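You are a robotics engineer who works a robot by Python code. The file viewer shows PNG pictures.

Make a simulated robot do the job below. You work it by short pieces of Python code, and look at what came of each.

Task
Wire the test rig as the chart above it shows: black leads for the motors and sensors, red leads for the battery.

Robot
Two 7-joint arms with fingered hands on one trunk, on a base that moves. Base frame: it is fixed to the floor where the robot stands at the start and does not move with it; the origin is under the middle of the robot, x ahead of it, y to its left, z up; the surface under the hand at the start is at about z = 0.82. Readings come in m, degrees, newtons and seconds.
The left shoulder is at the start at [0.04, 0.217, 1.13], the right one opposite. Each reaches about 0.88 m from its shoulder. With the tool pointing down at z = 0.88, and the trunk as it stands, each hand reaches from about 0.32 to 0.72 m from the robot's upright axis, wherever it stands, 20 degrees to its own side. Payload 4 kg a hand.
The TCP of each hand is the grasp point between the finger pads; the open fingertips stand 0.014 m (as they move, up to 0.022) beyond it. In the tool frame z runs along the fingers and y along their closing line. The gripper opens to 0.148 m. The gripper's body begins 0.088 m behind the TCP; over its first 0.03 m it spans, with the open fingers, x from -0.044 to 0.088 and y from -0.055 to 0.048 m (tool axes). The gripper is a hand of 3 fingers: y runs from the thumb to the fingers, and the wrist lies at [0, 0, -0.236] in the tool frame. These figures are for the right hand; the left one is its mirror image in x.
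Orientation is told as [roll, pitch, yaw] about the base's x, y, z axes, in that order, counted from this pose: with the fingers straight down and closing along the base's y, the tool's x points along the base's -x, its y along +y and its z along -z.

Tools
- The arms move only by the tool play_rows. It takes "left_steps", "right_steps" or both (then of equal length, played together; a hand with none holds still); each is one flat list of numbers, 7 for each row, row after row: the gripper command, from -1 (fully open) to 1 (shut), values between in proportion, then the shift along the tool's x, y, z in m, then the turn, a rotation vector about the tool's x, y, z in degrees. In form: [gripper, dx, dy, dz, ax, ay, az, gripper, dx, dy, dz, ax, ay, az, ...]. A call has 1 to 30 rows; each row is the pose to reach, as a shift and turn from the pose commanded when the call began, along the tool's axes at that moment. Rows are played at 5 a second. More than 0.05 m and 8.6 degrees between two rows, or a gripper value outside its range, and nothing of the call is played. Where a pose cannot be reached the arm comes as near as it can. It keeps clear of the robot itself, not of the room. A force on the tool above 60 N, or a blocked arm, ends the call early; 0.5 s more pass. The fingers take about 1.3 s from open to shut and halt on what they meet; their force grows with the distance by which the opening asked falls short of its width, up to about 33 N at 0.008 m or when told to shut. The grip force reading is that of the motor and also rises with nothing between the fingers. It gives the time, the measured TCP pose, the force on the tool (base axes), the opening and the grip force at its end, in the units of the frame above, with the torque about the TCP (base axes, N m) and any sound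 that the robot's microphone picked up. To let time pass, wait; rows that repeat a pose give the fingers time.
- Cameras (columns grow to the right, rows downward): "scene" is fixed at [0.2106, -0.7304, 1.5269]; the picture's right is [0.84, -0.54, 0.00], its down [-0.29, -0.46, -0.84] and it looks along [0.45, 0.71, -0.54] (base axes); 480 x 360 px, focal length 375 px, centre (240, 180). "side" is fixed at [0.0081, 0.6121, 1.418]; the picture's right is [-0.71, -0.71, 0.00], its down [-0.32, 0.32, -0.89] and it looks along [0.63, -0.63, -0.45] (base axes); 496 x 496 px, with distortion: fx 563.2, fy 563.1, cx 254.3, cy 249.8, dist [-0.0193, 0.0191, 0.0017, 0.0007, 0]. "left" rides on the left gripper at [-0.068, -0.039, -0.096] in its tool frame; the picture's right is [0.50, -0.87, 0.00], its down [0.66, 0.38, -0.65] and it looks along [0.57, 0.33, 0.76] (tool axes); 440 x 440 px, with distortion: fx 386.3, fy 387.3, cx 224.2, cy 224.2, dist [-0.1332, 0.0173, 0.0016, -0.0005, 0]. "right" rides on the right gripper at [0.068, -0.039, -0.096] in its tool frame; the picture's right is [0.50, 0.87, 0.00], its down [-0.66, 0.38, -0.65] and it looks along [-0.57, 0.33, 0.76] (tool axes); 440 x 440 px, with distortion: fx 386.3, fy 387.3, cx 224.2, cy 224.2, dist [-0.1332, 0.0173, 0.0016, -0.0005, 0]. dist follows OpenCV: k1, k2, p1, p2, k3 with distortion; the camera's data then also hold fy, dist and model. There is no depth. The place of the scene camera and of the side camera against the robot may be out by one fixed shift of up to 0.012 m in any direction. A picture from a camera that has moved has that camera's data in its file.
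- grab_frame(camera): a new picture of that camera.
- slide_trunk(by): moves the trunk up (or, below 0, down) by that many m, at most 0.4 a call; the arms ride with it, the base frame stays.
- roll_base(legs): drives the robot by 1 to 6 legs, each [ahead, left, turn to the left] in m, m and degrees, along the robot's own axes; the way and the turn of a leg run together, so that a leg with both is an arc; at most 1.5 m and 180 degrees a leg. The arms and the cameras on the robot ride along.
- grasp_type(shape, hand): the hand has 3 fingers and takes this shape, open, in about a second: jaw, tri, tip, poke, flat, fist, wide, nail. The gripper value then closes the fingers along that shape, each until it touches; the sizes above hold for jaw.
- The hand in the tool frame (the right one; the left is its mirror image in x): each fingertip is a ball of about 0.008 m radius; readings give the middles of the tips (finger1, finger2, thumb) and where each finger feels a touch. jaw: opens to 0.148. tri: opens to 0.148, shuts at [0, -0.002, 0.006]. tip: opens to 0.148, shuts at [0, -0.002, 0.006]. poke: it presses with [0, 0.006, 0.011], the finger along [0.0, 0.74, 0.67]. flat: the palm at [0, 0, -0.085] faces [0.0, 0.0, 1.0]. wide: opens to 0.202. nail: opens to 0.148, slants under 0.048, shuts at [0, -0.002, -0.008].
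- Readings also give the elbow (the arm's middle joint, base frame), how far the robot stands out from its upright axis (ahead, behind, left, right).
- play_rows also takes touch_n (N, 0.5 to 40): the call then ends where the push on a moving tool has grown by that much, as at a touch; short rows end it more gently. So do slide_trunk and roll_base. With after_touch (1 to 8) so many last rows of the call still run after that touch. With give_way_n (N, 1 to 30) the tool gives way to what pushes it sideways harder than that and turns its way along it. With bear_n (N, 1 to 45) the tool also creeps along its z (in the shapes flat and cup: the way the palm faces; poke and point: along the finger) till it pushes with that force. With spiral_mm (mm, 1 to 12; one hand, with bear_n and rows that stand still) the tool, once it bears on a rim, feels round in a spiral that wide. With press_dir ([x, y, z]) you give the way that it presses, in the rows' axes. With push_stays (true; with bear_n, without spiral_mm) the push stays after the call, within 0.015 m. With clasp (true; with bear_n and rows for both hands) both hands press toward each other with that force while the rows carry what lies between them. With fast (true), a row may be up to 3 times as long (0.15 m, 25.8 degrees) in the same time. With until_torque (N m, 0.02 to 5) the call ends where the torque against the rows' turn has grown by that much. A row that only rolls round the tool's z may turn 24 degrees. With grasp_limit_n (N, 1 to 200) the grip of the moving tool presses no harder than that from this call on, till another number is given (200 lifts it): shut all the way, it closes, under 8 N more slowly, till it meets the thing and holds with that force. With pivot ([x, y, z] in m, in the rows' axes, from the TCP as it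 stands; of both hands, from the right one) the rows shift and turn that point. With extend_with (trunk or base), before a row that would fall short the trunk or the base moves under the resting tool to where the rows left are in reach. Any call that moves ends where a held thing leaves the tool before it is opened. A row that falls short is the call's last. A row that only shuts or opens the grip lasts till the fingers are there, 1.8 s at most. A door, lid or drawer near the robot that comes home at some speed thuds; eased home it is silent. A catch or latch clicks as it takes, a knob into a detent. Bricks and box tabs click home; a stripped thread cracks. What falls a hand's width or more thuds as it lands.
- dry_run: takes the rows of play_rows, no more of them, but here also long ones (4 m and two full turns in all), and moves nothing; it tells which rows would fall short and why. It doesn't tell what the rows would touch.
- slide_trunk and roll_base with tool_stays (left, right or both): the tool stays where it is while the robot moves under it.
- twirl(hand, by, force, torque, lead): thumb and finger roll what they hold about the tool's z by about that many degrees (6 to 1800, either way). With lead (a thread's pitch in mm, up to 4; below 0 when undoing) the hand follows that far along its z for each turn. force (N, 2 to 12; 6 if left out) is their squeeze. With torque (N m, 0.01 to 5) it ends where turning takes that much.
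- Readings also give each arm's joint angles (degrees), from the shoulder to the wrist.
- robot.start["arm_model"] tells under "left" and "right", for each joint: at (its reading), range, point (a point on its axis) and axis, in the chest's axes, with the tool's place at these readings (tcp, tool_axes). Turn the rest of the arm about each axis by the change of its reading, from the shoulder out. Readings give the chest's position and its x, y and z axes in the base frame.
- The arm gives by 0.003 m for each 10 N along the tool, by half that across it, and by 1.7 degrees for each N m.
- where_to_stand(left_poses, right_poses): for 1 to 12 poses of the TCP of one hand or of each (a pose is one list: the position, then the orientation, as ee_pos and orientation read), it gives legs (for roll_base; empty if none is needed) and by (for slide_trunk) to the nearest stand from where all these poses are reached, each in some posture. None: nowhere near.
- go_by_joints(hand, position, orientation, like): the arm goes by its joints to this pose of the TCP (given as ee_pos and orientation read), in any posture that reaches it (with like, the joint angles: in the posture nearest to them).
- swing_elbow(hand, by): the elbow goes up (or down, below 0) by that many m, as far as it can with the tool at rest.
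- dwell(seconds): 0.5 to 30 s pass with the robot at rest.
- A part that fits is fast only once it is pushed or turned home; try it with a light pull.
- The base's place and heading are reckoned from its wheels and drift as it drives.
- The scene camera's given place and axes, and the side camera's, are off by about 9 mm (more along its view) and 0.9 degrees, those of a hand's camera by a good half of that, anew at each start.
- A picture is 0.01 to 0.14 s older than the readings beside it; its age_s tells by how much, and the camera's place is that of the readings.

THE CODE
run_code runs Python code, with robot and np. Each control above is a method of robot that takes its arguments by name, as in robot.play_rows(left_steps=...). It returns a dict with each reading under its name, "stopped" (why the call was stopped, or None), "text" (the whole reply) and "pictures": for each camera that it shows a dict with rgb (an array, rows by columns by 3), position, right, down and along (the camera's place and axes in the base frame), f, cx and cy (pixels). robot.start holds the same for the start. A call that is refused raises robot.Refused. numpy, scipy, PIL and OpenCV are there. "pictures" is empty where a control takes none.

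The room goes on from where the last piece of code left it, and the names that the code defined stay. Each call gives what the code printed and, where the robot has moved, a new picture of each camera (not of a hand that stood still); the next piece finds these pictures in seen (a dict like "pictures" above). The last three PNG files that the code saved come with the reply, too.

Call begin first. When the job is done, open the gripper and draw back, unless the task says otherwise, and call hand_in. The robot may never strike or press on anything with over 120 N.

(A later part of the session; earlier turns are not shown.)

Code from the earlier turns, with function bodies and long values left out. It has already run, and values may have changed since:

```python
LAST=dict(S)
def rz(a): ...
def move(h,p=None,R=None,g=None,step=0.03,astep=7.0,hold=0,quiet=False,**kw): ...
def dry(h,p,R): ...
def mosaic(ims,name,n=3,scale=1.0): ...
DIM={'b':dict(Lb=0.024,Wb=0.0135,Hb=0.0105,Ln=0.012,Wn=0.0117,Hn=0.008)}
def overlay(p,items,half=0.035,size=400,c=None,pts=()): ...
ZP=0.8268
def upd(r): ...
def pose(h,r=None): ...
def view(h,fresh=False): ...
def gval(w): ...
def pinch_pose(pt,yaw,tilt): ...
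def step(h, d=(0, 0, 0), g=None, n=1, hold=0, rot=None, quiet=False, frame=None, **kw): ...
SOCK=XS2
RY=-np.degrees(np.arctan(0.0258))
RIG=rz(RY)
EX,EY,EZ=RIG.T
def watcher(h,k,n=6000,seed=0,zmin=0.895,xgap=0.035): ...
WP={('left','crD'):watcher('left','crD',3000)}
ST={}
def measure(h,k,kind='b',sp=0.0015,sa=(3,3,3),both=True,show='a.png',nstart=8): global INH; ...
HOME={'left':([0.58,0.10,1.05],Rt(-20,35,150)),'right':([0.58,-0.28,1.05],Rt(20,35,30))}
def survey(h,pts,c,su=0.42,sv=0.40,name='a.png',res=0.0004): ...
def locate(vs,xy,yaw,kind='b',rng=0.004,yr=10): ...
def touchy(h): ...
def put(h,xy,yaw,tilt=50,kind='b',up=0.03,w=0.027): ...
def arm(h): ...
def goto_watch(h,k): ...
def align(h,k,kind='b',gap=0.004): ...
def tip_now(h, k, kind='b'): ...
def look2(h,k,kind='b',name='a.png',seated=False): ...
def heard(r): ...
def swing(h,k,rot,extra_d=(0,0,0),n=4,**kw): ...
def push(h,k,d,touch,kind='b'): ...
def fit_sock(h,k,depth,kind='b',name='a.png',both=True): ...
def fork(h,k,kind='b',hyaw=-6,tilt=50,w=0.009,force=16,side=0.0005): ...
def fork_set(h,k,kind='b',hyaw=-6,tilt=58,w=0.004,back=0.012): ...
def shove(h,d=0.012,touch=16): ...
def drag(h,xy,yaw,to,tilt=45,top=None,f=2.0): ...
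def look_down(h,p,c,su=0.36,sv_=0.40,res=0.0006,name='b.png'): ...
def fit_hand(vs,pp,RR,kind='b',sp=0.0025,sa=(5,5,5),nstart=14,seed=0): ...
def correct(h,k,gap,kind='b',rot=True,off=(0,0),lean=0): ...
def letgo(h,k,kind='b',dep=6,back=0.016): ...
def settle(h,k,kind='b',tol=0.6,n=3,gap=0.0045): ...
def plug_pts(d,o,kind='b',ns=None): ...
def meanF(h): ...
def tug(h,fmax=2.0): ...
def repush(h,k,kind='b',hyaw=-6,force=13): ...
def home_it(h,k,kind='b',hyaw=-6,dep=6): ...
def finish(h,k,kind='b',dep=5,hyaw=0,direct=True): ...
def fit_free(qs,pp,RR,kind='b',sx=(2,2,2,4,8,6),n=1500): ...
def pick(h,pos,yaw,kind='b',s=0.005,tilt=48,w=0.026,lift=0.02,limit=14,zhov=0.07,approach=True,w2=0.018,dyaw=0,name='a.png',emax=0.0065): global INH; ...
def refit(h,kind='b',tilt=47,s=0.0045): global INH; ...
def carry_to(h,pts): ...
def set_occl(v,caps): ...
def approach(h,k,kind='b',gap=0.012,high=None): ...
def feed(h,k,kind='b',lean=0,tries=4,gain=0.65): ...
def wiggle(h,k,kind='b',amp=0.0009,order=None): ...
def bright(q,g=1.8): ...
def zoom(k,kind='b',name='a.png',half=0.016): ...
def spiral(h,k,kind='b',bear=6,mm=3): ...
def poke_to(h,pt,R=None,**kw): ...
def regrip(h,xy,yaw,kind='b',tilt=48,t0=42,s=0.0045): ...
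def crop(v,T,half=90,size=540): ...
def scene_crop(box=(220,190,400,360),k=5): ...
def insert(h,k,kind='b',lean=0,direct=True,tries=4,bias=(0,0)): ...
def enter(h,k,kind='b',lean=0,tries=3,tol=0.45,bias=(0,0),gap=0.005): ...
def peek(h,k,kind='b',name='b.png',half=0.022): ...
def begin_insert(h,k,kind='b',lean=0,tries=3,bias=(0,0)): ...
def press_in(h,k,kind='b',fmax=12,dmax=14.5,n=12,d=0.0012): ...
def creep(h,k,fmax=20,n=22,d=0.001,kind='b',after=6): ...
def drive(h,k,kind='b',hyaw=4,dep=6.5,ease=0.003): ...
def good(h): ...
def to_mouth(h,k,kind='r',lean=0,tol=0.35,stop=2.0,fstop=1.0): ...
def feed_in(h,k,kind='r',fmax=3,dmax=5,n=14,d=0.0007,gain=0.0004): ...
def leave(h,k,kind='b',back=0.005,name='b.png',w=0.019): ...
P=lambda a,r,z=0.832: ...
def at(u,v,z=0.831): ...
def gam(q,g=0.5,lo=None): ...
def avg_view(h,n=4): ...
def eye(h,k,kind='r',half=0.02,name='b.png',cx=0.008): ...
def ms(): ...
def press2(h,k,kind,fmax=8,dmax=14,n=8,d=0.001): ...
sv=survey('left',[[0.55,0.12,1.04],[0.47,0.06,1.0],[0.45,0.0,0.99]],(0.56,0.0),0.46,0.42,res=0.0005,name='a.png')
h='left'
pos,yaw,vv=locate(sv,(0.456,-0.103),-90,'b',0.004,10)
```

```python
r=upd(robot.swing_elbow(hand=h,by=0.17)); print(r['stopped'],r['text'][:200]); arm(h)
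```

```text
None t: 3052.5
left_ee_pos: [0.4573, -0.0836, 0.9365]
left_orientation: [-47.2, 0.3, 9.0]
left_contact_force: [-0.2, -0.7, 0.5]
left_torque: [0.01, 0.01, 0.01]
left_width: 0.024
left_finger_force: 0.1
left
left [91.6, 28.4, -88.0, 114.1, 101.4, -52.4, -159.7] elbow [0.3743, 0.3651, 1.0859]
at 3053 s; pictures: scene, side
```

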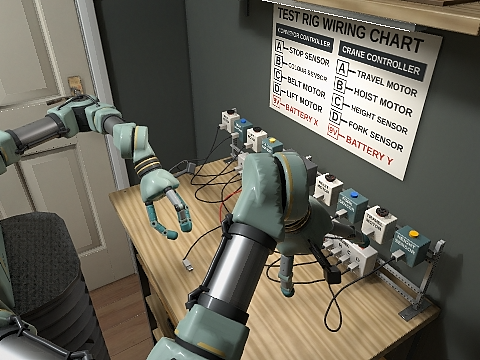

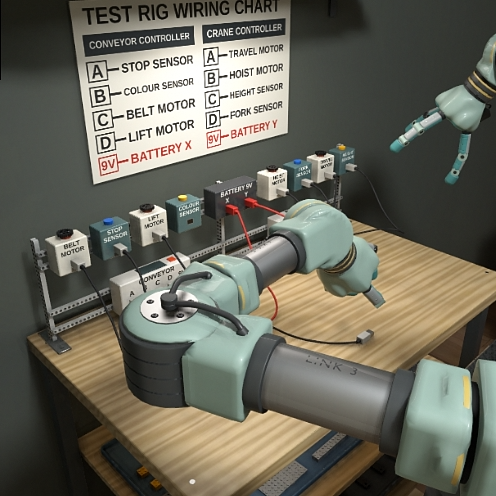

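```python
move(h,*pinch_pose(pos+[0,0,0.06],yaw+14,47),quiet=True,touch_n=5); arm(h)
move(h,*pinch_pose(pos+[0,0,0.03],yaw+14,47),quiet=True,touch_n=5); arm(h)
```

```text
left [87.4, 27.9, -90.2, 117.7, 85.7, -52.2, -145.3] elbow [0.3752, 0.3606, 1.0647]
left [83.8, 28.1, -91.1, 116.8, 82.0, -50.8, -146.8] elbow [0.3771, 0.3615, 1.0416]
at 3056 s; pictures: scene, left, side
```

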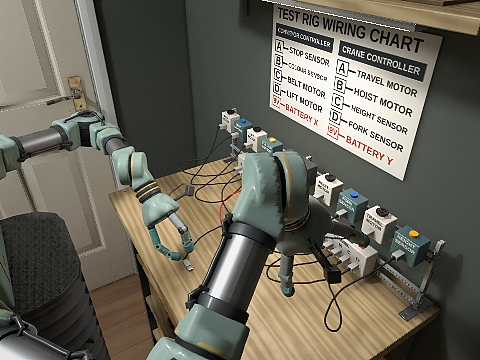

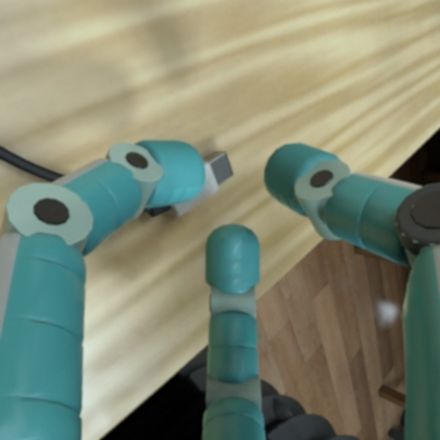

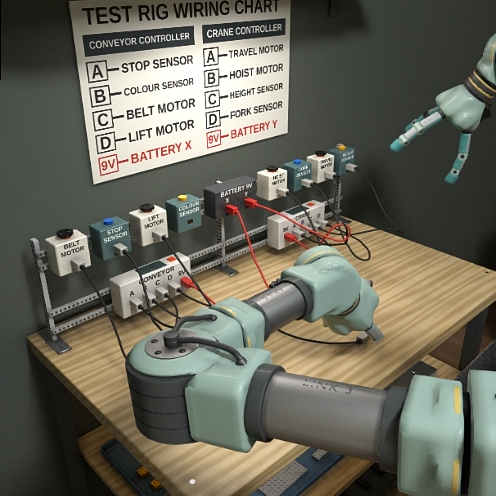

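```python
move(h,*pinch_pose(pos+[0,0,0.022],yaw+5,47),quiet=True,touch_n=5,hold=2); arm(h)
assert LAST[h+'_elbow'][2]>0.97 if h+'_elbow' in LAST else True
pos,yaw,vv=locate([view(h)],pos[:2]+0.016*np.array([np.cos(np.radians(yaw)),np.sin(np.radians(yaw))]),yaw,'b',0.004,6)
mosaic([overlay(v,[(pos,rz(yaw),DIM['b'],'b')],0.035,450) for v in vv],'b.png',len(vv))
```

```text
left [83.5, 27.9, -91.9, 111.7, 94.3, -47.1, -167.3] elbow [0.3732, 0.3614, 1.0375]
 located [ 0.4571 -0.0826  0.8267] -90.0 353 1
at 3057 s; pictures: scene, left, side, b.png
```

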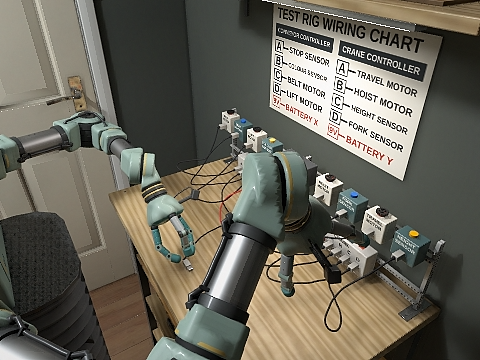

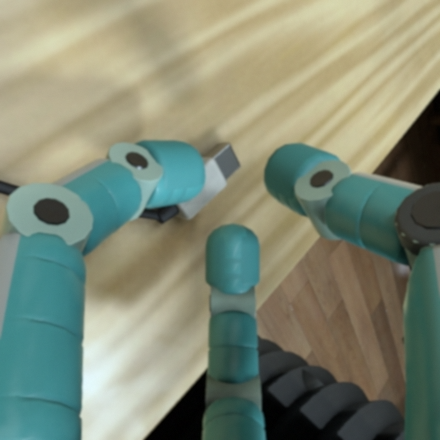

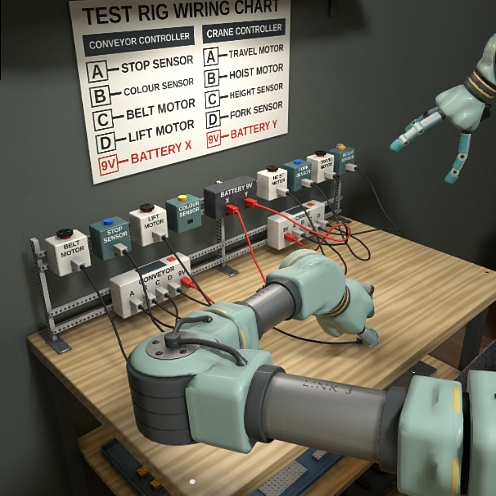

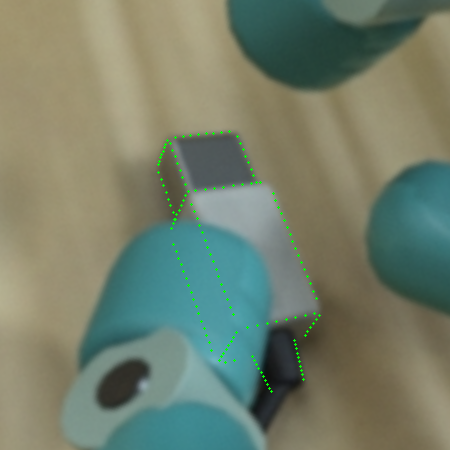

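```python
pick(h,pos,yaw,'b',s=0.004,tilt=47,w=0.024,limit=15,Fd=6,stages=(0.0145,0.011),dyaw=11,approach=False,name='c.png')
print(good(h),LAST[h+'_fingertips'],LAST[h+'_width']); arm(h)
```

```text
located [ 0.4562 -0.0802  0.8267] -89.6 377 1
 located [ 0.4563 -0.0805  0.8267] -90.5 417 1
 pinch in plug frame [ 3.1 -0.6  2.2] left_touch: [[-0.0157, 0.0147, 0.0143], [0.0136, 0.0138, 0.0146], -]
 down2 left_touch: [[-0.0112, 0.0124, 0.013], [0.0144, 0.0136, 0.012], -] F 3.02 dz 0.000745
  stage 0.0145 F -0.09 -> -0.09 0.0144 [[-0.0143, 0.0064, 0.0065], [0.0136, 0.0069, 0.0062], [-0.0002, -0.0146, 0.0063]] left_touch: [[-0.0103, 0.0098, 0.0099], [0.0102, 0.0103, 0.0109], -]
  stage 0.011 F 0.77 -> 2.56 0.0116 [[-0.0127, 0.0057, 0.0046], [0.0134, 0.005, 0.0071], [0.0005, -0.0124, 0.0046]] left_touch: [[-0.0108, 0.0068, 0.0071], [0.0087, 0.006, 0.0071], -]
  shut F 2.56 0.011 [[-0.0119, 0.0041, 0.0058], [0.0125, 0.0024, 0.0056], [-0.0002, -0.0067, 0.0021]]
 held w 0.0109 14.8 [[-0.0119, 0.0041, 0.0058], [0.0125, 0.0024, 0.0056], [0.0004, -0.0046, 0.0022]] left_touch: [[-0.0072, 0.0049, 0.0046], [0.008, 0.0037, 0.0047], [-0.0005, -0.0023, 0.0066]]
 in hand 290.4 [1.1, 2.6, 0.7, -0.3, 0.3, 5.4] tips in plug [4.3 0.  3.6]
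False [[-0.0119, 0.0041, 0.0058], [0.0125, 0.0024, 0.0056], [0.0004, -0.0046, 0.0022]] 0.0109
left [83.1, 27.6, -92.5, 114.0, 85.8, -47.8, -155.8] elbow [0.3761, 0.3532, 1.0354]
at 3075 s; pictures: scene, left, side, c.png
```

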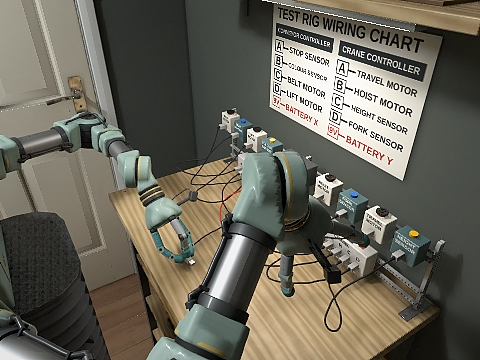

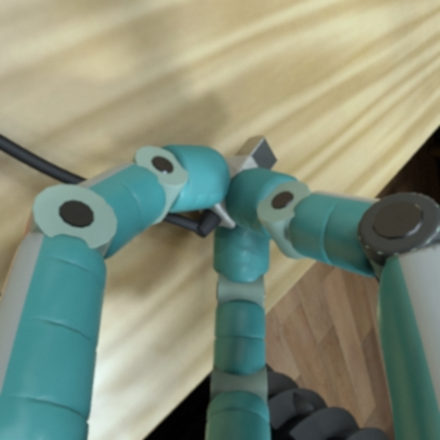

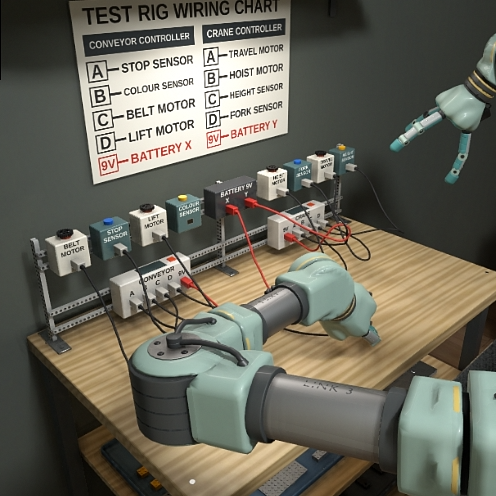

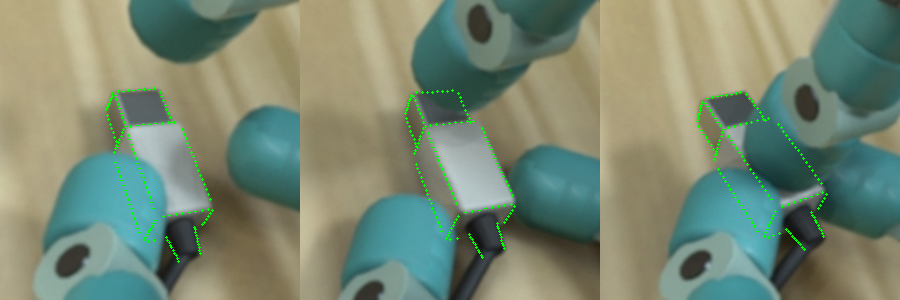

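```python
r=move(h,*pinch_pose([0.49,-0.11,ZP+0.018],-66,47),step=0.01,astep=4,quiet=True,touch_n=4); print(meanF(h),LAST[h+'_width'],r['stopped'])
put(h,(0.515,-0.13),-56,tilt=47,up=0.018,w=0.025); arm(h)
pos,yaw,vv=locate([view(h)],(0.515+0.012*np.cos(np.radians(-58)),-0.13+0.012*np.sin(np.radians(-58))),-60,'b',0.005,14)
mosaic([overlay(v,[(pos,rz(yaw),DIM['b'],'b')],0.04,450) for v in vv],'b.png',len(vv))
```

```text
[ 0.   -0.06  0.37] 0.0097 None
 put [ 0.3903  0.8678 -0.0437] left_touch: [[-0.006, 0.0029, 0.0046], [0.0072, 0.0033, 0.0049], [-0.0003, -0.001, 0.0055]]
left [81.4, 16.8, -90.3, 108.6, 65.5, -62.6, -116.0] elbow [0.3938, 0.2924, 1.0243]
 located [ 0.5116 -0.125   0.8267] -54.0 377 1
at 3085 s; pictures: scene, left, side, b.png
```

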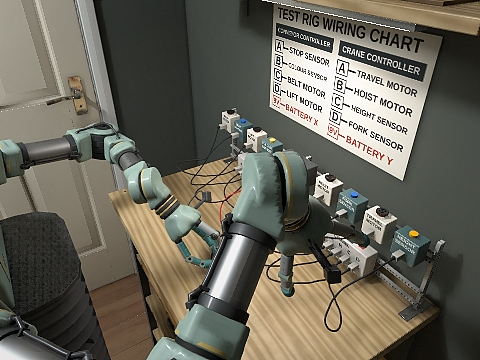

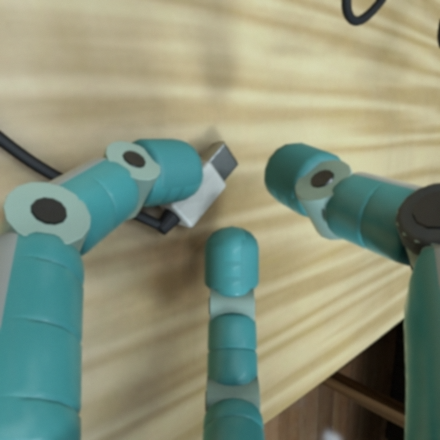

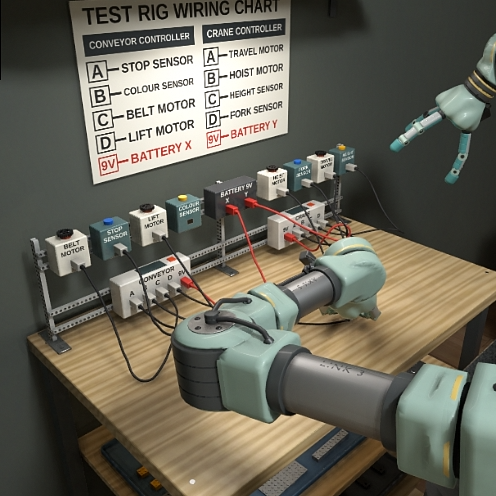

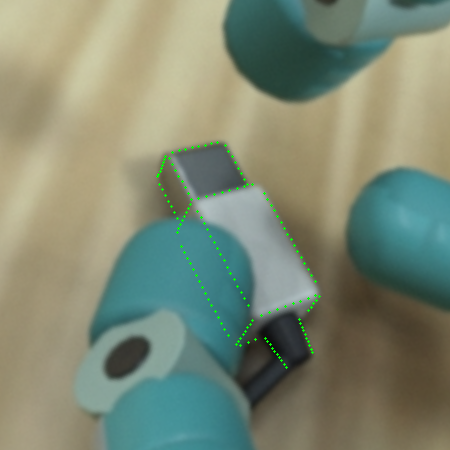

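```python
pick(h,pos,yaw,'b',s=0.0045,tilt=47,w=0.024,limit=15,Fd=7,stages=(0.0155,0.012),dyaw=0,approach=False,name='c.png')
print(good(h),LAST[h+'_fingertips'],LAST[h+'_width']); arm(h)
```

```text
located [ 0.5121 -0.1242  0.8267] -54.4 374 1
 located [ 0.5114 -0.1257  0.8267] -53.6 464 1
 pinch in plug frame [3.8 0.2 1.8] left_touch: [[-0.0119, 0.0132, 0.0142], [0.0171, 0.0148, 0.0133], -]
 down2 left_touch: [[-0.011, 0.0123, 0.0138], [0.0133, 0.0126, 0.0123], -] F 3.15 dz 0.0009625
  stage 0.0155 F 2.24 -> 6.13 0.0151 [[-0.0137, 0.0082, 0.0053], [0.0142, 0.0076, 0.0056], [0.0008, -0.0163, 0.0062]] left_touch: [[-0.0101, 0.0113, 0.0119], [0.0121, 0.0119, 0.0125], -]
  stage 0.012 F 2.63 -> 4.18 0.0107 [[-0.013, 0.0044, 0.0057], [0.0131, 0.0027, 0.0062], [0.0004, -0.0122, 0.0056]] left_touch: [[-0.009, 0.0049, 0.0078], [0.0091, 0.0058, 0.0082], -]
  shut F 4.89 0.0097 [[-0.0116, 0.0021, 0.0049], [0.0113, 0.002, 0.0052], [-0.0006, -0.0074, 0.0027]]
 held w 0.0097 14.6 [[-0.0116, 0.0021, 0.0049], [0.0115, 0.0033, 0.0047], [-0.0002, -0.0059, 0.0026]] left_touch: [[-0.0066, 0.0017, 0.0046], [0.0071, 0.0046, 0.0051], [-0.0003, -0.0025, 0.006]]
 in hand 273.2 [2.7, -0.4, 0.3, -1.3, 3.4, 0.1] tips in plug [2.8 0.4 3.6]
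True [[-0.0116, 0.0021, 0.0049], [0.0115, 0.0033, 0.0047], [-0.0002, -0.0059, 0.0026]] 0.0097
left [81.3, 16.1, -91.0, 109.3, 63.7, -65.0, -111.7] elbow [0.3969, 0.2889, 1.0249]
at 3104 s; pictures: scene, left, side, c.png
```

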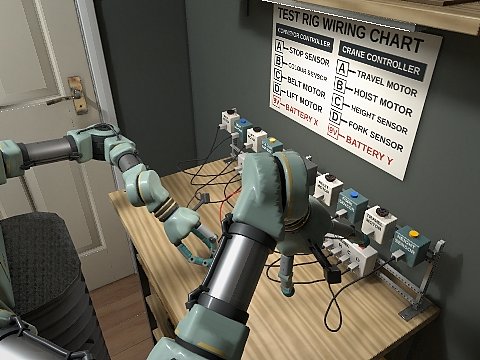

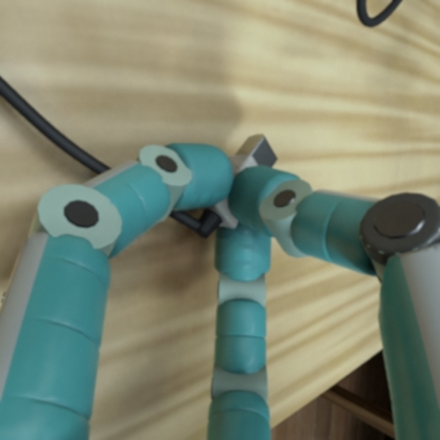

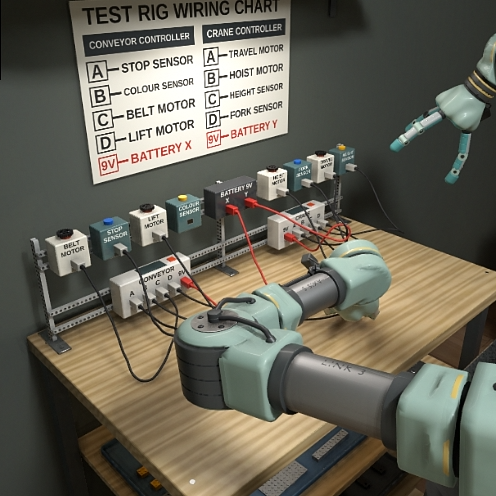

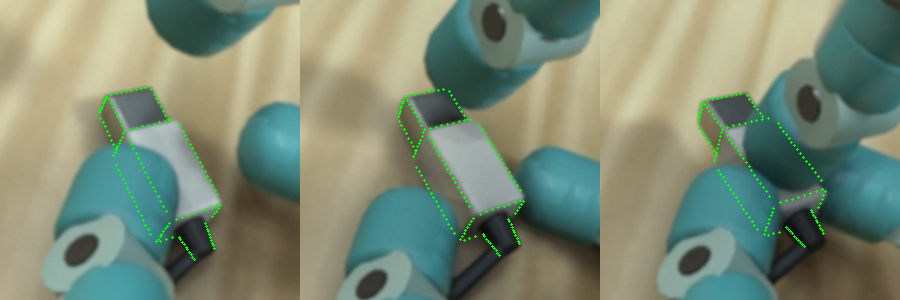

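```python
put(h,(0.515,-0.135),-68,tilt=47,up=0.018,w=0.025); arm(h)
pos,yaw,vv=locate([view(h)],(0.515+0.013*np.cos(np.radians(-68)),-0.135+0.013*np.sin(np.radians(-68))),-68,'b',0.005,14)
pick(h,pos,yaw,'b',s=0.0055,tilt=47,w=0.024,limit=15,Fd=7,stages=(0.0145,0.011),dyaw=0,approach=False,name='c.png')
print(good(h),LAST[h+'_fingertips'],LAST[h+'_width']); arm(h)
```

```text
put [-0.7057 -0.8005 -1.1964] left_touch: [[-0.0073, 0.002, 0.0063], [0.0069, 0.0029, 0.0054], [-0.0002, -0.0028, 0.007]]
left [84.1, 17.8, -93.0, 102.8, 77.5, -49.3, -140.9] elbow [0.3952, 0.2984, 1.0404]
 located [ 0.5155 -0.133   0.8267] -67.6 410 1
 located [ 0.5151 -0.1325  0.8267] -67.4 369 1
 located [ 0.5142 -0.1311  0.8267] -67.9 464 1
 pinch in plug frame [ 7.4 -0.9  1.4] left_touch: [[-0.0164, 0.0135, 0.0143], [0.0141, 0.0134, 0.0133], -]
 down2 left_touch: [[-0.0152, 0.0139, 0.0105], [0.0112, 0.0113, 0.0127], -] F 2.87 dz 0.0010325
  stage 0.0145 F 2.5 -> 5.5 0.0155 [[-0.0139, 0.0075, 0.0056], [0.0147, 0.0082, 0.0063], [-0.0005, -0.0154, 0.0064]] left_touch: [[-0.0135, 0.0123, 0.0108], [0.011, 0.0112, 0.0106], -]
  stage 0.011 F 1.41 -> 3.72 0.0141 [[-0.013, 0.0044, 0.0049], [0.0122, 0.0039, 0.004], [0.0, -0.0066, 0.002]] left_touch: [[-0.0076, 0.0046, 0.0036], [0.0068, 0.0044, 0.0055], [-0.0002, -0.0047, 0.0087]]
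  shut F 4.29 0.014 [[-0.013, 0.0044, 0.0049], [0.0122, 0.0039, 0.004], [0.0, -0.0066, 0.002]]
 held w 0.0129 15.2 [[-0.0129, 0.0033, 0.0049], [0.0114, 0.0054, 0.0038], [-0.0006, -0.0058, 0.002]] left_touch: [[-0.007, 0.004, 0.0043], [0.0075, 0.0051, 0.0038], [0.0002, -0.002, 0.0056]]
 in hand 266.4 [1.3, -0.4, 1.7, -0.5, -1.0, -1.3] tips in plug [4.  0.5 3.4]
True [[-0.0129, 0.0033, 0.0049], [0.0114, 0.0054, 0.0038], [-0.0006, -0.0058, 0.002]] 0.0129
left [83.8, 17.4, -93.3, 102.0, 76.7, -48.8, -140.7] elbow [0.395, 0.2981, 1.0393]
at 3130 s; pictures: scene, left, side, c.png
```

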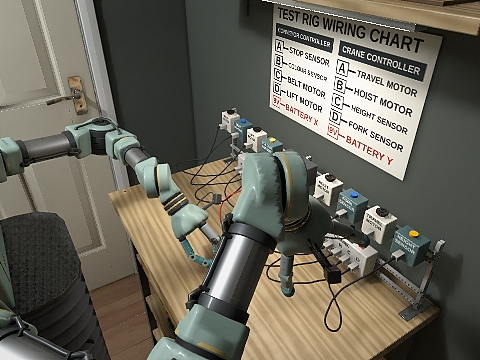

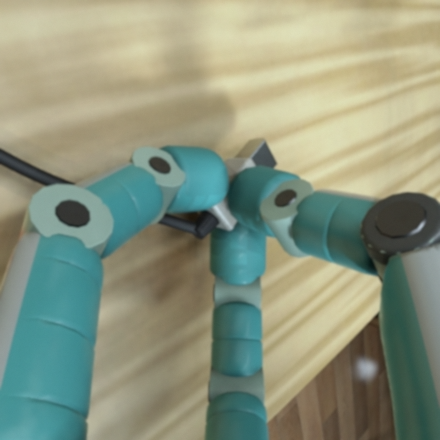

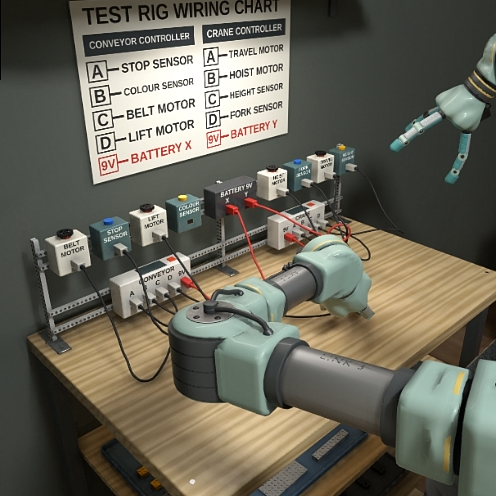

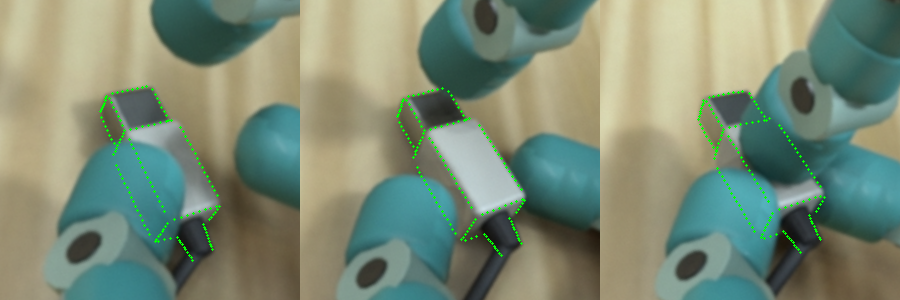

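```python
k='colour'
ok=carry_to(h,[([0.52,-0.09,0.885],-48),([0.55,-0.02,0.94],-20),([0.61,0.02,0.975],RY),([0.68,0.022,0.99],RY)])
arm(h); print(ok,good(h),LAST[h+'_fingertips'])
print(dry(h,*pinch_pose(SOCK[k]-EX*0.02,RY,48))[:200])
refit(h,'b')
WP[('right',k)]=watcher('right',k,3000,zmin=1.005)
print(WP[('right',k)][0]); print(dry('right',*WP[('right',k)])[:300])
```

```text
at [0.52, -0.09, 0.885] F [-0.07  0.06 -0.05] w 0.0136
 at [0.55, -0.02, 0.94] F [ 0.13  0.01 -0.09] w 0.0131
 at [0.61, 0.02, 0.975] F [-0.21 -0.01 -0.21] w 0.0135
 at [0.68, 0.022, 0.99] F [-0.14 -0.31 -0.21] w 0.0136
left [100.4, 15.7, -90.7, 89.2, 80.9, -93.2, -76.1] elbow [0.3936, 0.2874, 1.1452]
True True [[-0.0123, 0.0049, 0.0036], [0.0114, 0.0054, 0.0038], [-0.0001, -0.0084, 0.0027]]
every row is in reach
left fingertips at the last pose, as now bent (base frame): [[0.761, 0.034, 0.989], [0.76, 0.01, 0.989], [0.769, 0.022, 0.999]]
 in hand 306.9 [0.6, 0.2, 1.3, 0.2, -0.8, 0.8] tips in plug [2.8 0.6 3.3]
colour cost 1.46 [ -0.1038   0.1203   0.096   75.      53.0425 110.7621] cam-T [-0.1236 -0.2427  0.0918] uv [121.4046  51.4113]
[ 0.6615 -0.0979  1.081 ]
every row is in reach
right fingertips at the last pose, as now bent (base frame): [[0.593, -0.106, 1.036], [0.663, -0.042, 1.142], [0.732, -0.13, 1.054]]
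at 3147 s; pictures: scene, left, side
```

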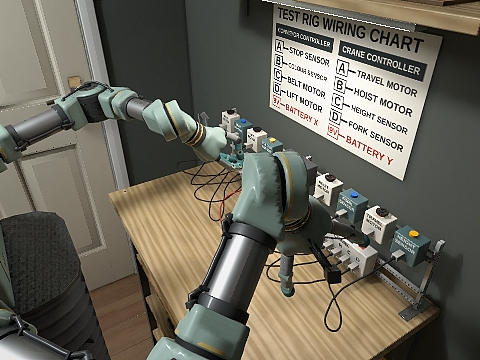

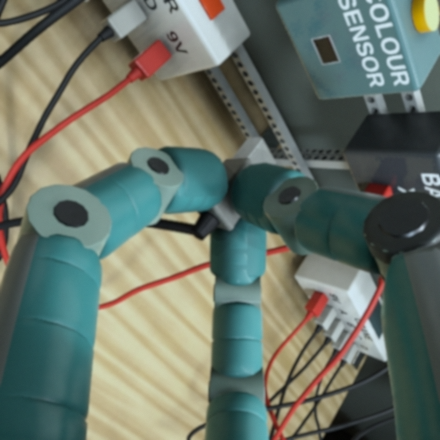

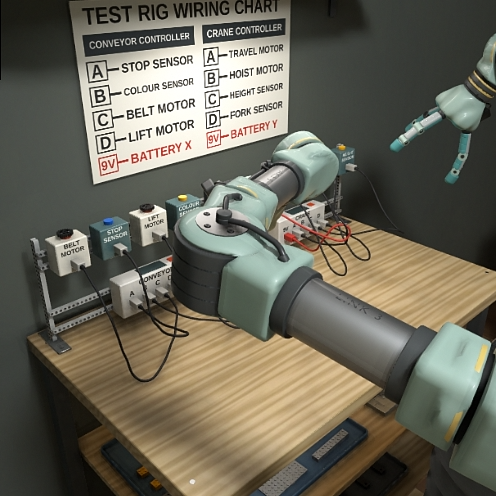

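```python
kind='b'
ok=approach(h,k,'b',gap=0.013); print(ok,meanF(h))
r=move('right',WP[('right',k)][0]+[-0.04,-0.08,0.025],WP[('right',k)][1],g=-1,quiet=True)
r=move('right',*WP[('right',k)],g=-1,hold=1,quiet=True,touch_n=5); print(r['stopped'])
measure(h,k,'b',0.0025,(5,5,5),show=None,nstart=14,spx=0.0012)
qs=eye(h,k,'b',half=0.028,cx=0.016)
```

```text
True [ 0.32 -0.17 -0.29]
None
 ncc [0.89, 0.85] sh [[0.4, 0.6, -0.0], [1.1, -0.8, -0.4]] fit [(486.4, [0.2, -0.5, -0.2, -1.0, -1.7, 0.4]), (486.4, [0.2, -0.5, -0.2, -1.0, -1.8, 0.4])]
 tip [-13.27  -1.07  -0.7 ] ang [-1.3 -1.7  0.4] tips in plug [2.8 1.2 4.3]
[0.88, 0.83]
at 3158 s; pictures: scene, right, left, side, b.png
```

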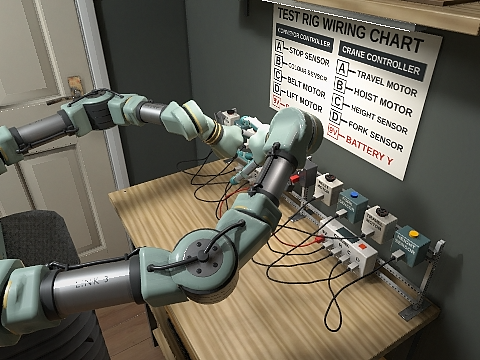

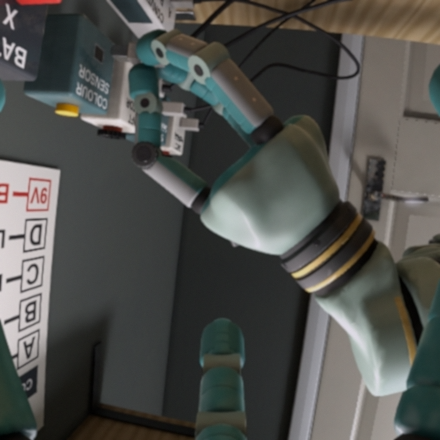

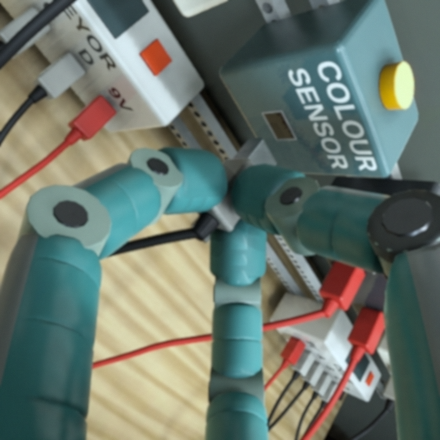

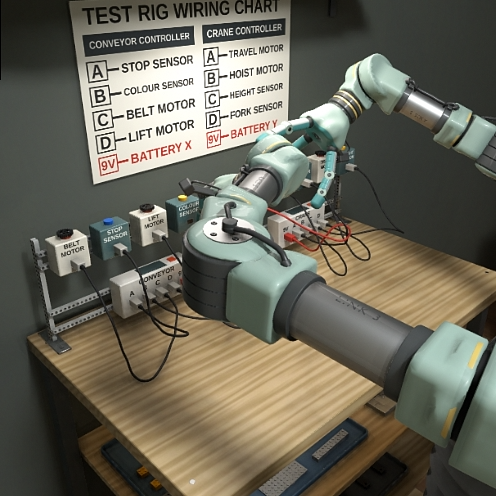

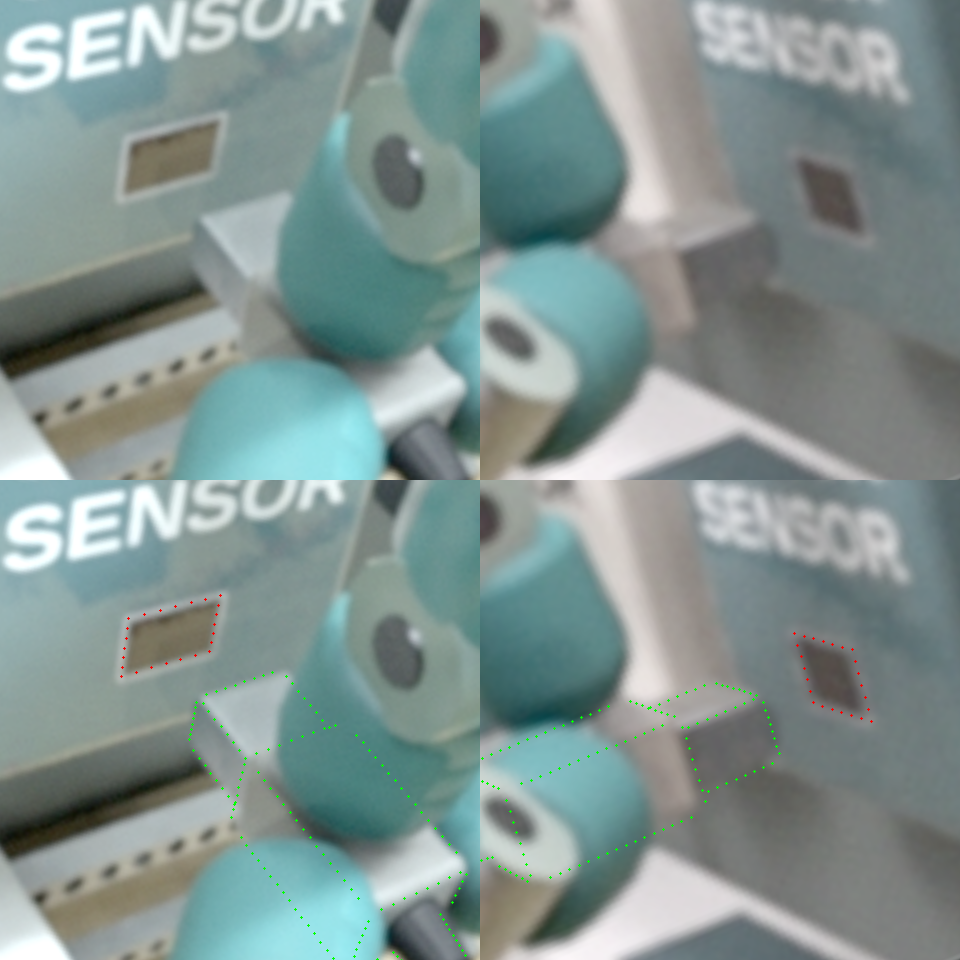

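```python
correct(h,k,0.006,'b'); measure(h,k,'b',show=None,spx=0.0004)
for j in range(7):
    e=ST['e'].copy()
    if e[0]>-2.4 and max(abs(e[1:]))<0.35*(1 if j<4 else 1.5): break
    dx=np.clip(-1.6-e[0],-2,2.0)
    step(h,(EX*dx-0.6*(EY*e[1]+EZ*e[2]))/1000,n=3,hold=2,quiet=True); ms()
qs=eye(h,k,'b',half=0.018,cx=0.005,name='a.png')
ST['off']=ST['tp']-(pose(h)[0]+np.array(LAST[h+'_ee_pos']))/2
for i in range(9):
    r=step(h,EX*0.0007,n=1,hold=4,quiet=True); F=RIG.T@meanF(h); t=tip_now(h,k,kind); print('  F',F.round(1),'tip',t.round(1),LAST[h+'_width'])
    if r['stopped'] or F[0]<-1.1 or t[0]>3.5: break
qs=eye(h,k,'b',half=0.018,cx=0.005); print(tip_now(h,k,'b'),good(h))
```

```text
ncc [0.85, 0.83] sh [[0.5, 0.4, 0.1], [1.2, -0.9, -0.5]] fit [(449.9, [-0.4, 0.4, 0.2, -0.5, 1.5, -0.0]), (449.9, [-0.4, 0.4, 0.2, -0.5, 1.5, -0.0])]
 tip [-5.29  0.39 -1.09] ang [-0.4  1.3  0.4] tips in plug [3.  0.7 3.4]
 ncc [0.88, 0.83] sh [[-0.1, 1.6, -1.2], [1.1, -0.8, -0.5]] fit [(476.8, [0.1, -0.4, -0.1, 0.6, 0.1, -0.6]), (476.8, [0.1, -0.4, -0.1, 0.6, 0.1, -0.5])]
 tip [-4.68  0.06  0.47] ang [ 0.4  1.4 -0.2] tips in plug [2.9 0.9 3.5]
 ncc [0.9, 0.81] sh [[0.4, -0.5, 0.6], [1.2, -0.9, -0.5]] fit [(487.1, [-0.0, 0.2, -0.7, 1.0, 1.2, 0.2]), (487.1, [-0.0, 0.2, -0.7, 1.0, 1.2, 0.2])]
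 tip [-1.8  -0.18 -0.52] ang [1.3 2.6 0.1] tips in plug [2.8 0.9 3.6]
 ncc [0.91, 0.82] sh [[-0.3, -0.3, 0.0], [1.1, -0.8, -0.5]] fit [(498.2, [0.1, 0.1, 0.2, -0.4, 0.2, -0.4]), (498.2, [0.1, 0.1, 0.2, -0.5, 0.2, -0.4])]
 tip [-2.55  0.51 -0.16] ang [ 0.8  2.9 -0.4] tips in plug [2.8 0.7 3.4]
 ncc [0.91, 0.83] sh [[0.1, 0.3, -0.1], [1.2, -0.9, -0.5]] fit [(485.3, [0.1, 0.0, 0.5, -0.7, -0.7, -0.1]), (485.3, [0.1, 0.0, 0.5, -0.7, -0.7, -0.1])]
 tip [-0.3   0.44  0.22] ang [ 0.2  2.1 -0.4] tips in plug [2.7 0.5 3.2]
[0.67, 0.66]
  F [-0.  -0.  -0.2] tip [ 0.4 -0.6  1.6] 0.0142
  F [-0.6  0.3 -0.3] tip [ 0.4 -0.3  0.7] 0.0142
  F [-1.2 -0.1 -0.3] tip [ 1.2 -0.1  1.2] 0.0135
[0.67, 0.64]
[ 1.1915 -0.0647  1.2151] True
at 3171 s; pictures: scene, left, side, a.png, b.png
```

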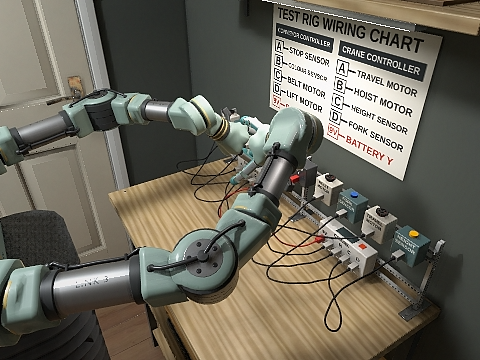

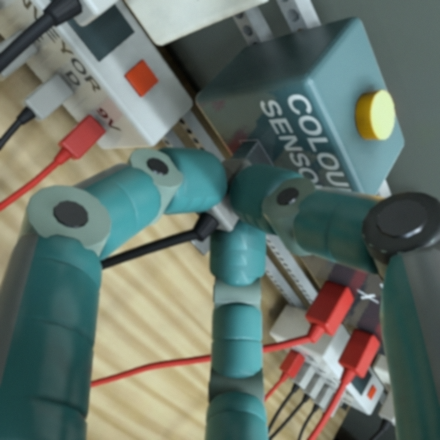

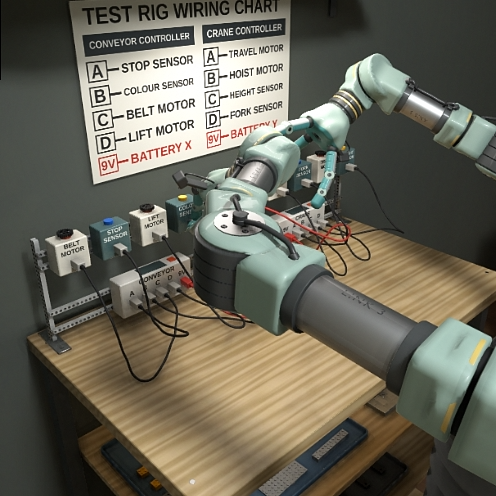

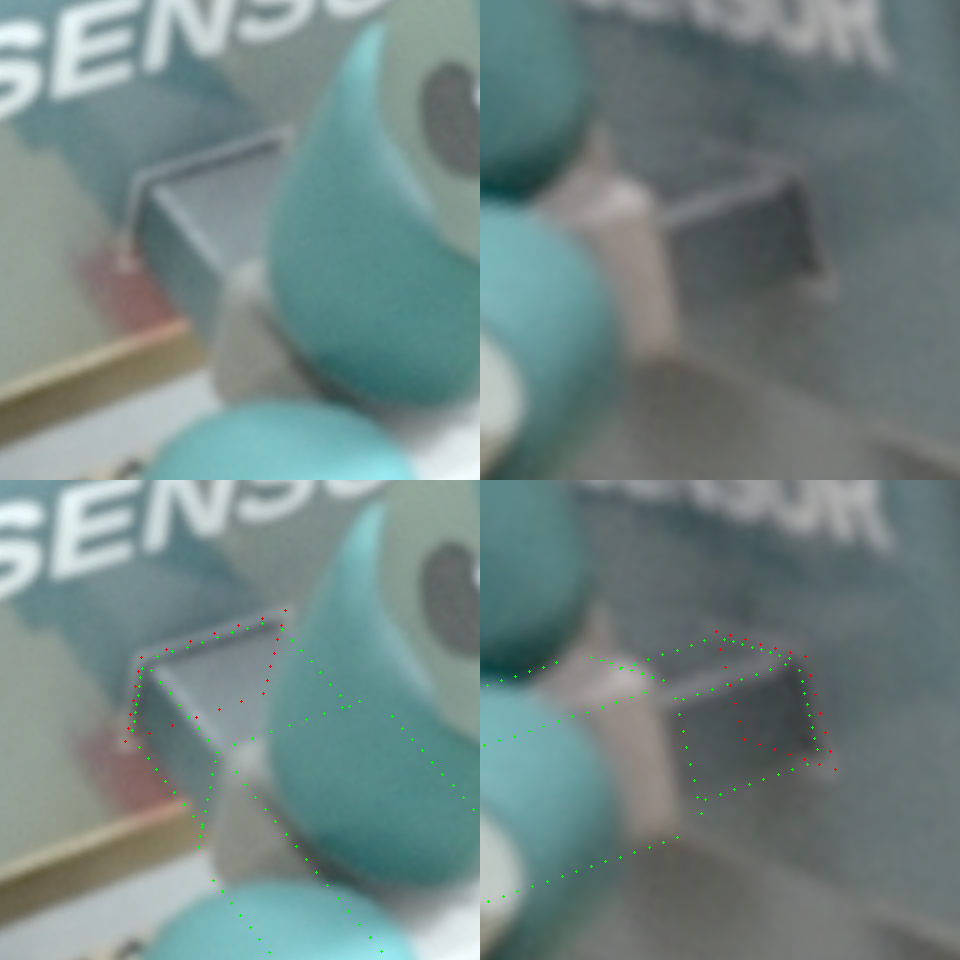

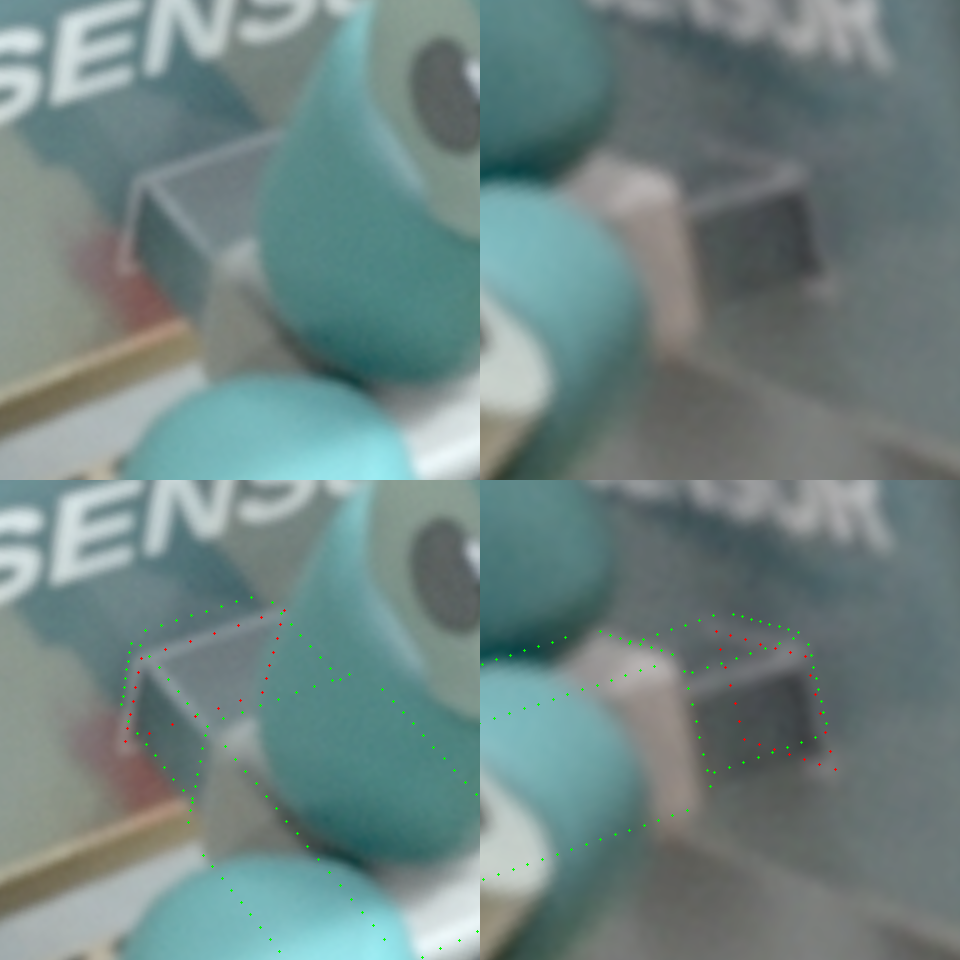

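```python
step(h,-EZ*0.0012,n=2,hold=4,quiet=True); print(RIG.T@meanF(h),tip_now(h,k,kind))
feed_in(h,k,'b',fmax=4.5,dmax=8,n=9)
measure(h,k,'b',sp=0.001,sa=(3,3,3),show=None,nstart=8,spx=0.0008)
qs=eye(h,k,'b',half=0.022,cx=0.008); print(tip_now(h,k,'b'),good(h))
```

```text
[-0.9031  0.4969  0.59  ] [ 1.95    0.0409 -0.6467]
  F [-1.5  0.4  0.8] tip [ 2.2 -0.2 -0.6] 0.0129 gap 0.0094 []
  F [-2.1  0.3  0.8] tip [ 1.6 -0.1 -0.8] 0.0132 gap 0.011 []
  F [-3.   0.3  0.7] tip [2.9 0.1 0.8] 0.0133 gap 0.0114 []
  F [-2.3  0.4  0.4] tip [2.9 0.1 0.6] 0.013 gap 0.0132 []
  F [-3.5  0.6 -0.1] tip [ 4.3 -0.5  0.3] 0.0135 gap 0.013 []
  F [-3.6  0.1  0. ] tip [ 5.4 -1.1  0.8] 0.0135 gap 0.013 []
  F [-2.8  0.2  0. ] tip [ 5.4 -1.1  0.9] 0.0135 gap 0.013 []
  F [-2.8  0.7  0. ] tip [ 5.6 -1.1  0.9] 0.0135 gap 0.0129 []
  F [-4.2  0.3  0.2] tip [ 5.6 -0.6  0.6] 0.0141 gap 0.0132 []
 ncc [0.92, 0.77] sh [[0.4, -0.4, 0.5], [1.2, -0.8, -0.4]] fit [(442.8, [-0.7, -0.2, -0.8, 0.0, -0.1, 0.2]), (442.8, [-0.8, -0.2, -0.8, 0.0, -0.1, 0.1])]
 tip [5.12 0.02 0.09] ang [ 0.   2.  -0.2] tips in plug [3.6 0.6 3. ]
[0.67, 0.57]
[ 4.8022 -0.8377 -0.1393] True
at 3183 s; pictures: scene, left, side, b.png
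```

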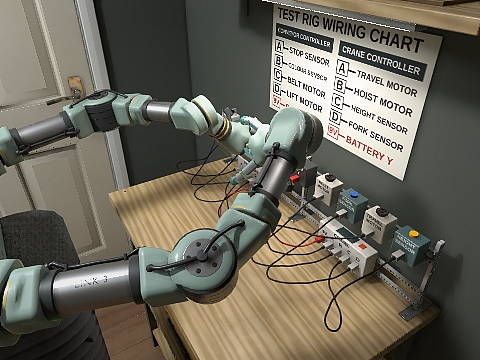

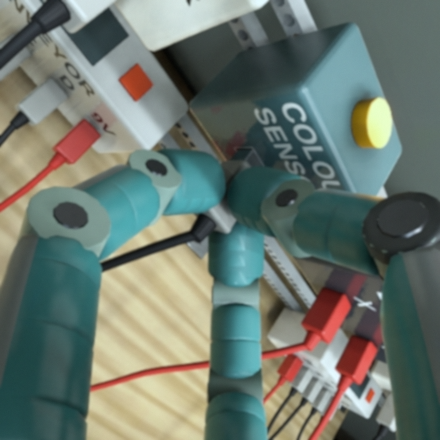

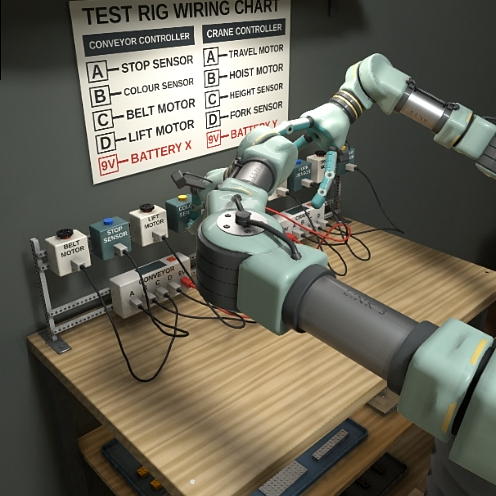

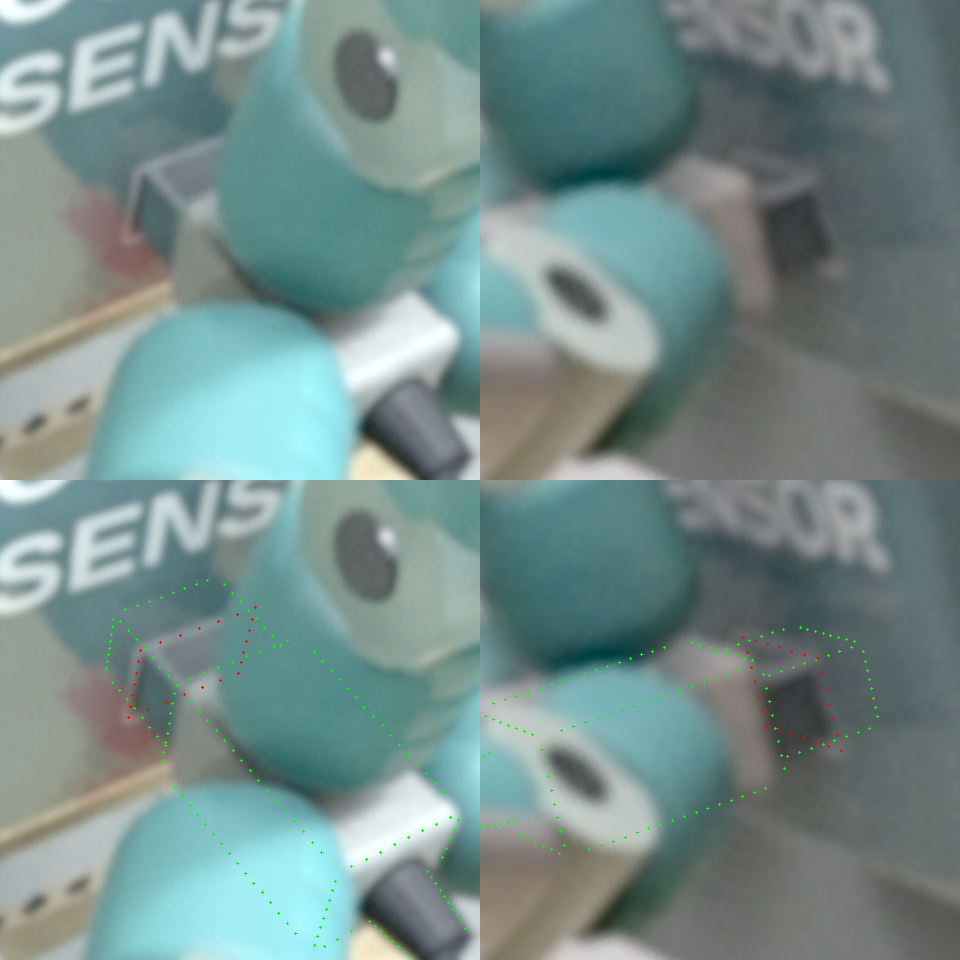

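```python
sn=press2(h,k,'b',fmax=13,dmax=16,n=14)
if not sn:
    measure(h,k,'b',sp=0.001,sa=(3,3,3),show=None,nstart=8,spx=0.0012)
qs=eye(h,k,'b',half=0.022,cx=0.008); print(tip_now(h,k,'b'),good(h),sn)
```

```text
F [-5.8  0.3  0.6] tip [ 6.1 -1.2 -0.8] 0.0142 gap 0.0126 [[-0.012, 0.0059, 0.0052], [0.0117, 0.006, 0.0039], [0.0003, -0.0066, 0.0001]] []
  F [-7.1  0.2 -0.2] tip [ 6.1 -1.2 -0.7] 0.0141 gap 0.0089 [[-0.0119, 0.0049, 0.0043], [0.0124, 0.0047, 0.0032], [0.0002, -0.0041, 0.0008]] []
  F [-9.3  0.5 -0.4] tip [ 6.7 -1.6 -0.5] 0.0142 gap 0.0093 [[-0.0123, 0.0057, 0.0037], [0.0124, 0.0047, 0.0032], [0.0002, -0.0041, 0.0008]] []
  F [-9.7  0.6 -0.5] tip [ 7.1 -1.7 -0.1] 0.0138 gap 0.01 [[-0.0123, 0.0057, 0.0037], [0.0123, 0.0061, 0.0044], [0.0002, -0.0041, 0.0008]] []
  F [-11.8   1.2  -0.1] tip [ 8.1 -2.1  0.3] 0.0133 gap 0.0116 [[-0.0123, 0.0057, 0.0037], [0.0123, 0.0061, 0.0044], [0.0, -0.0057, 0.0014]] []
  F [-13.3   0.6  -0.1] tip [ 8.7 -2.1  0.8] 0.0139 gap 0.0126 [[-0.0124, 0.0072, 0.0036], [0.0111, 0.0067, 0.0036], [0.0, -0.0057, 0.0014]] []
 ncc [0.89, 0.75] sh [[0.1, -1.4, 1.0], [0.3, -0.6, -1.1]] fit [(435.5, [-1.7, 1.3, 0.1, -1.2, -2.0, 2.0]), (435.4, [-1.6, 1.2, 0.1, -1.4, -2.4, 2.1])]
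 tip [6.59 0.6  1.07] ang [-1.   0.3  1.6] tips in plug [4.1 0.6 3.6]
[0.65, 0.56]
[ 7.0457 -0.6203  1.1789] True False
at 3191 s; pictures: scene, left, side, b.png
```

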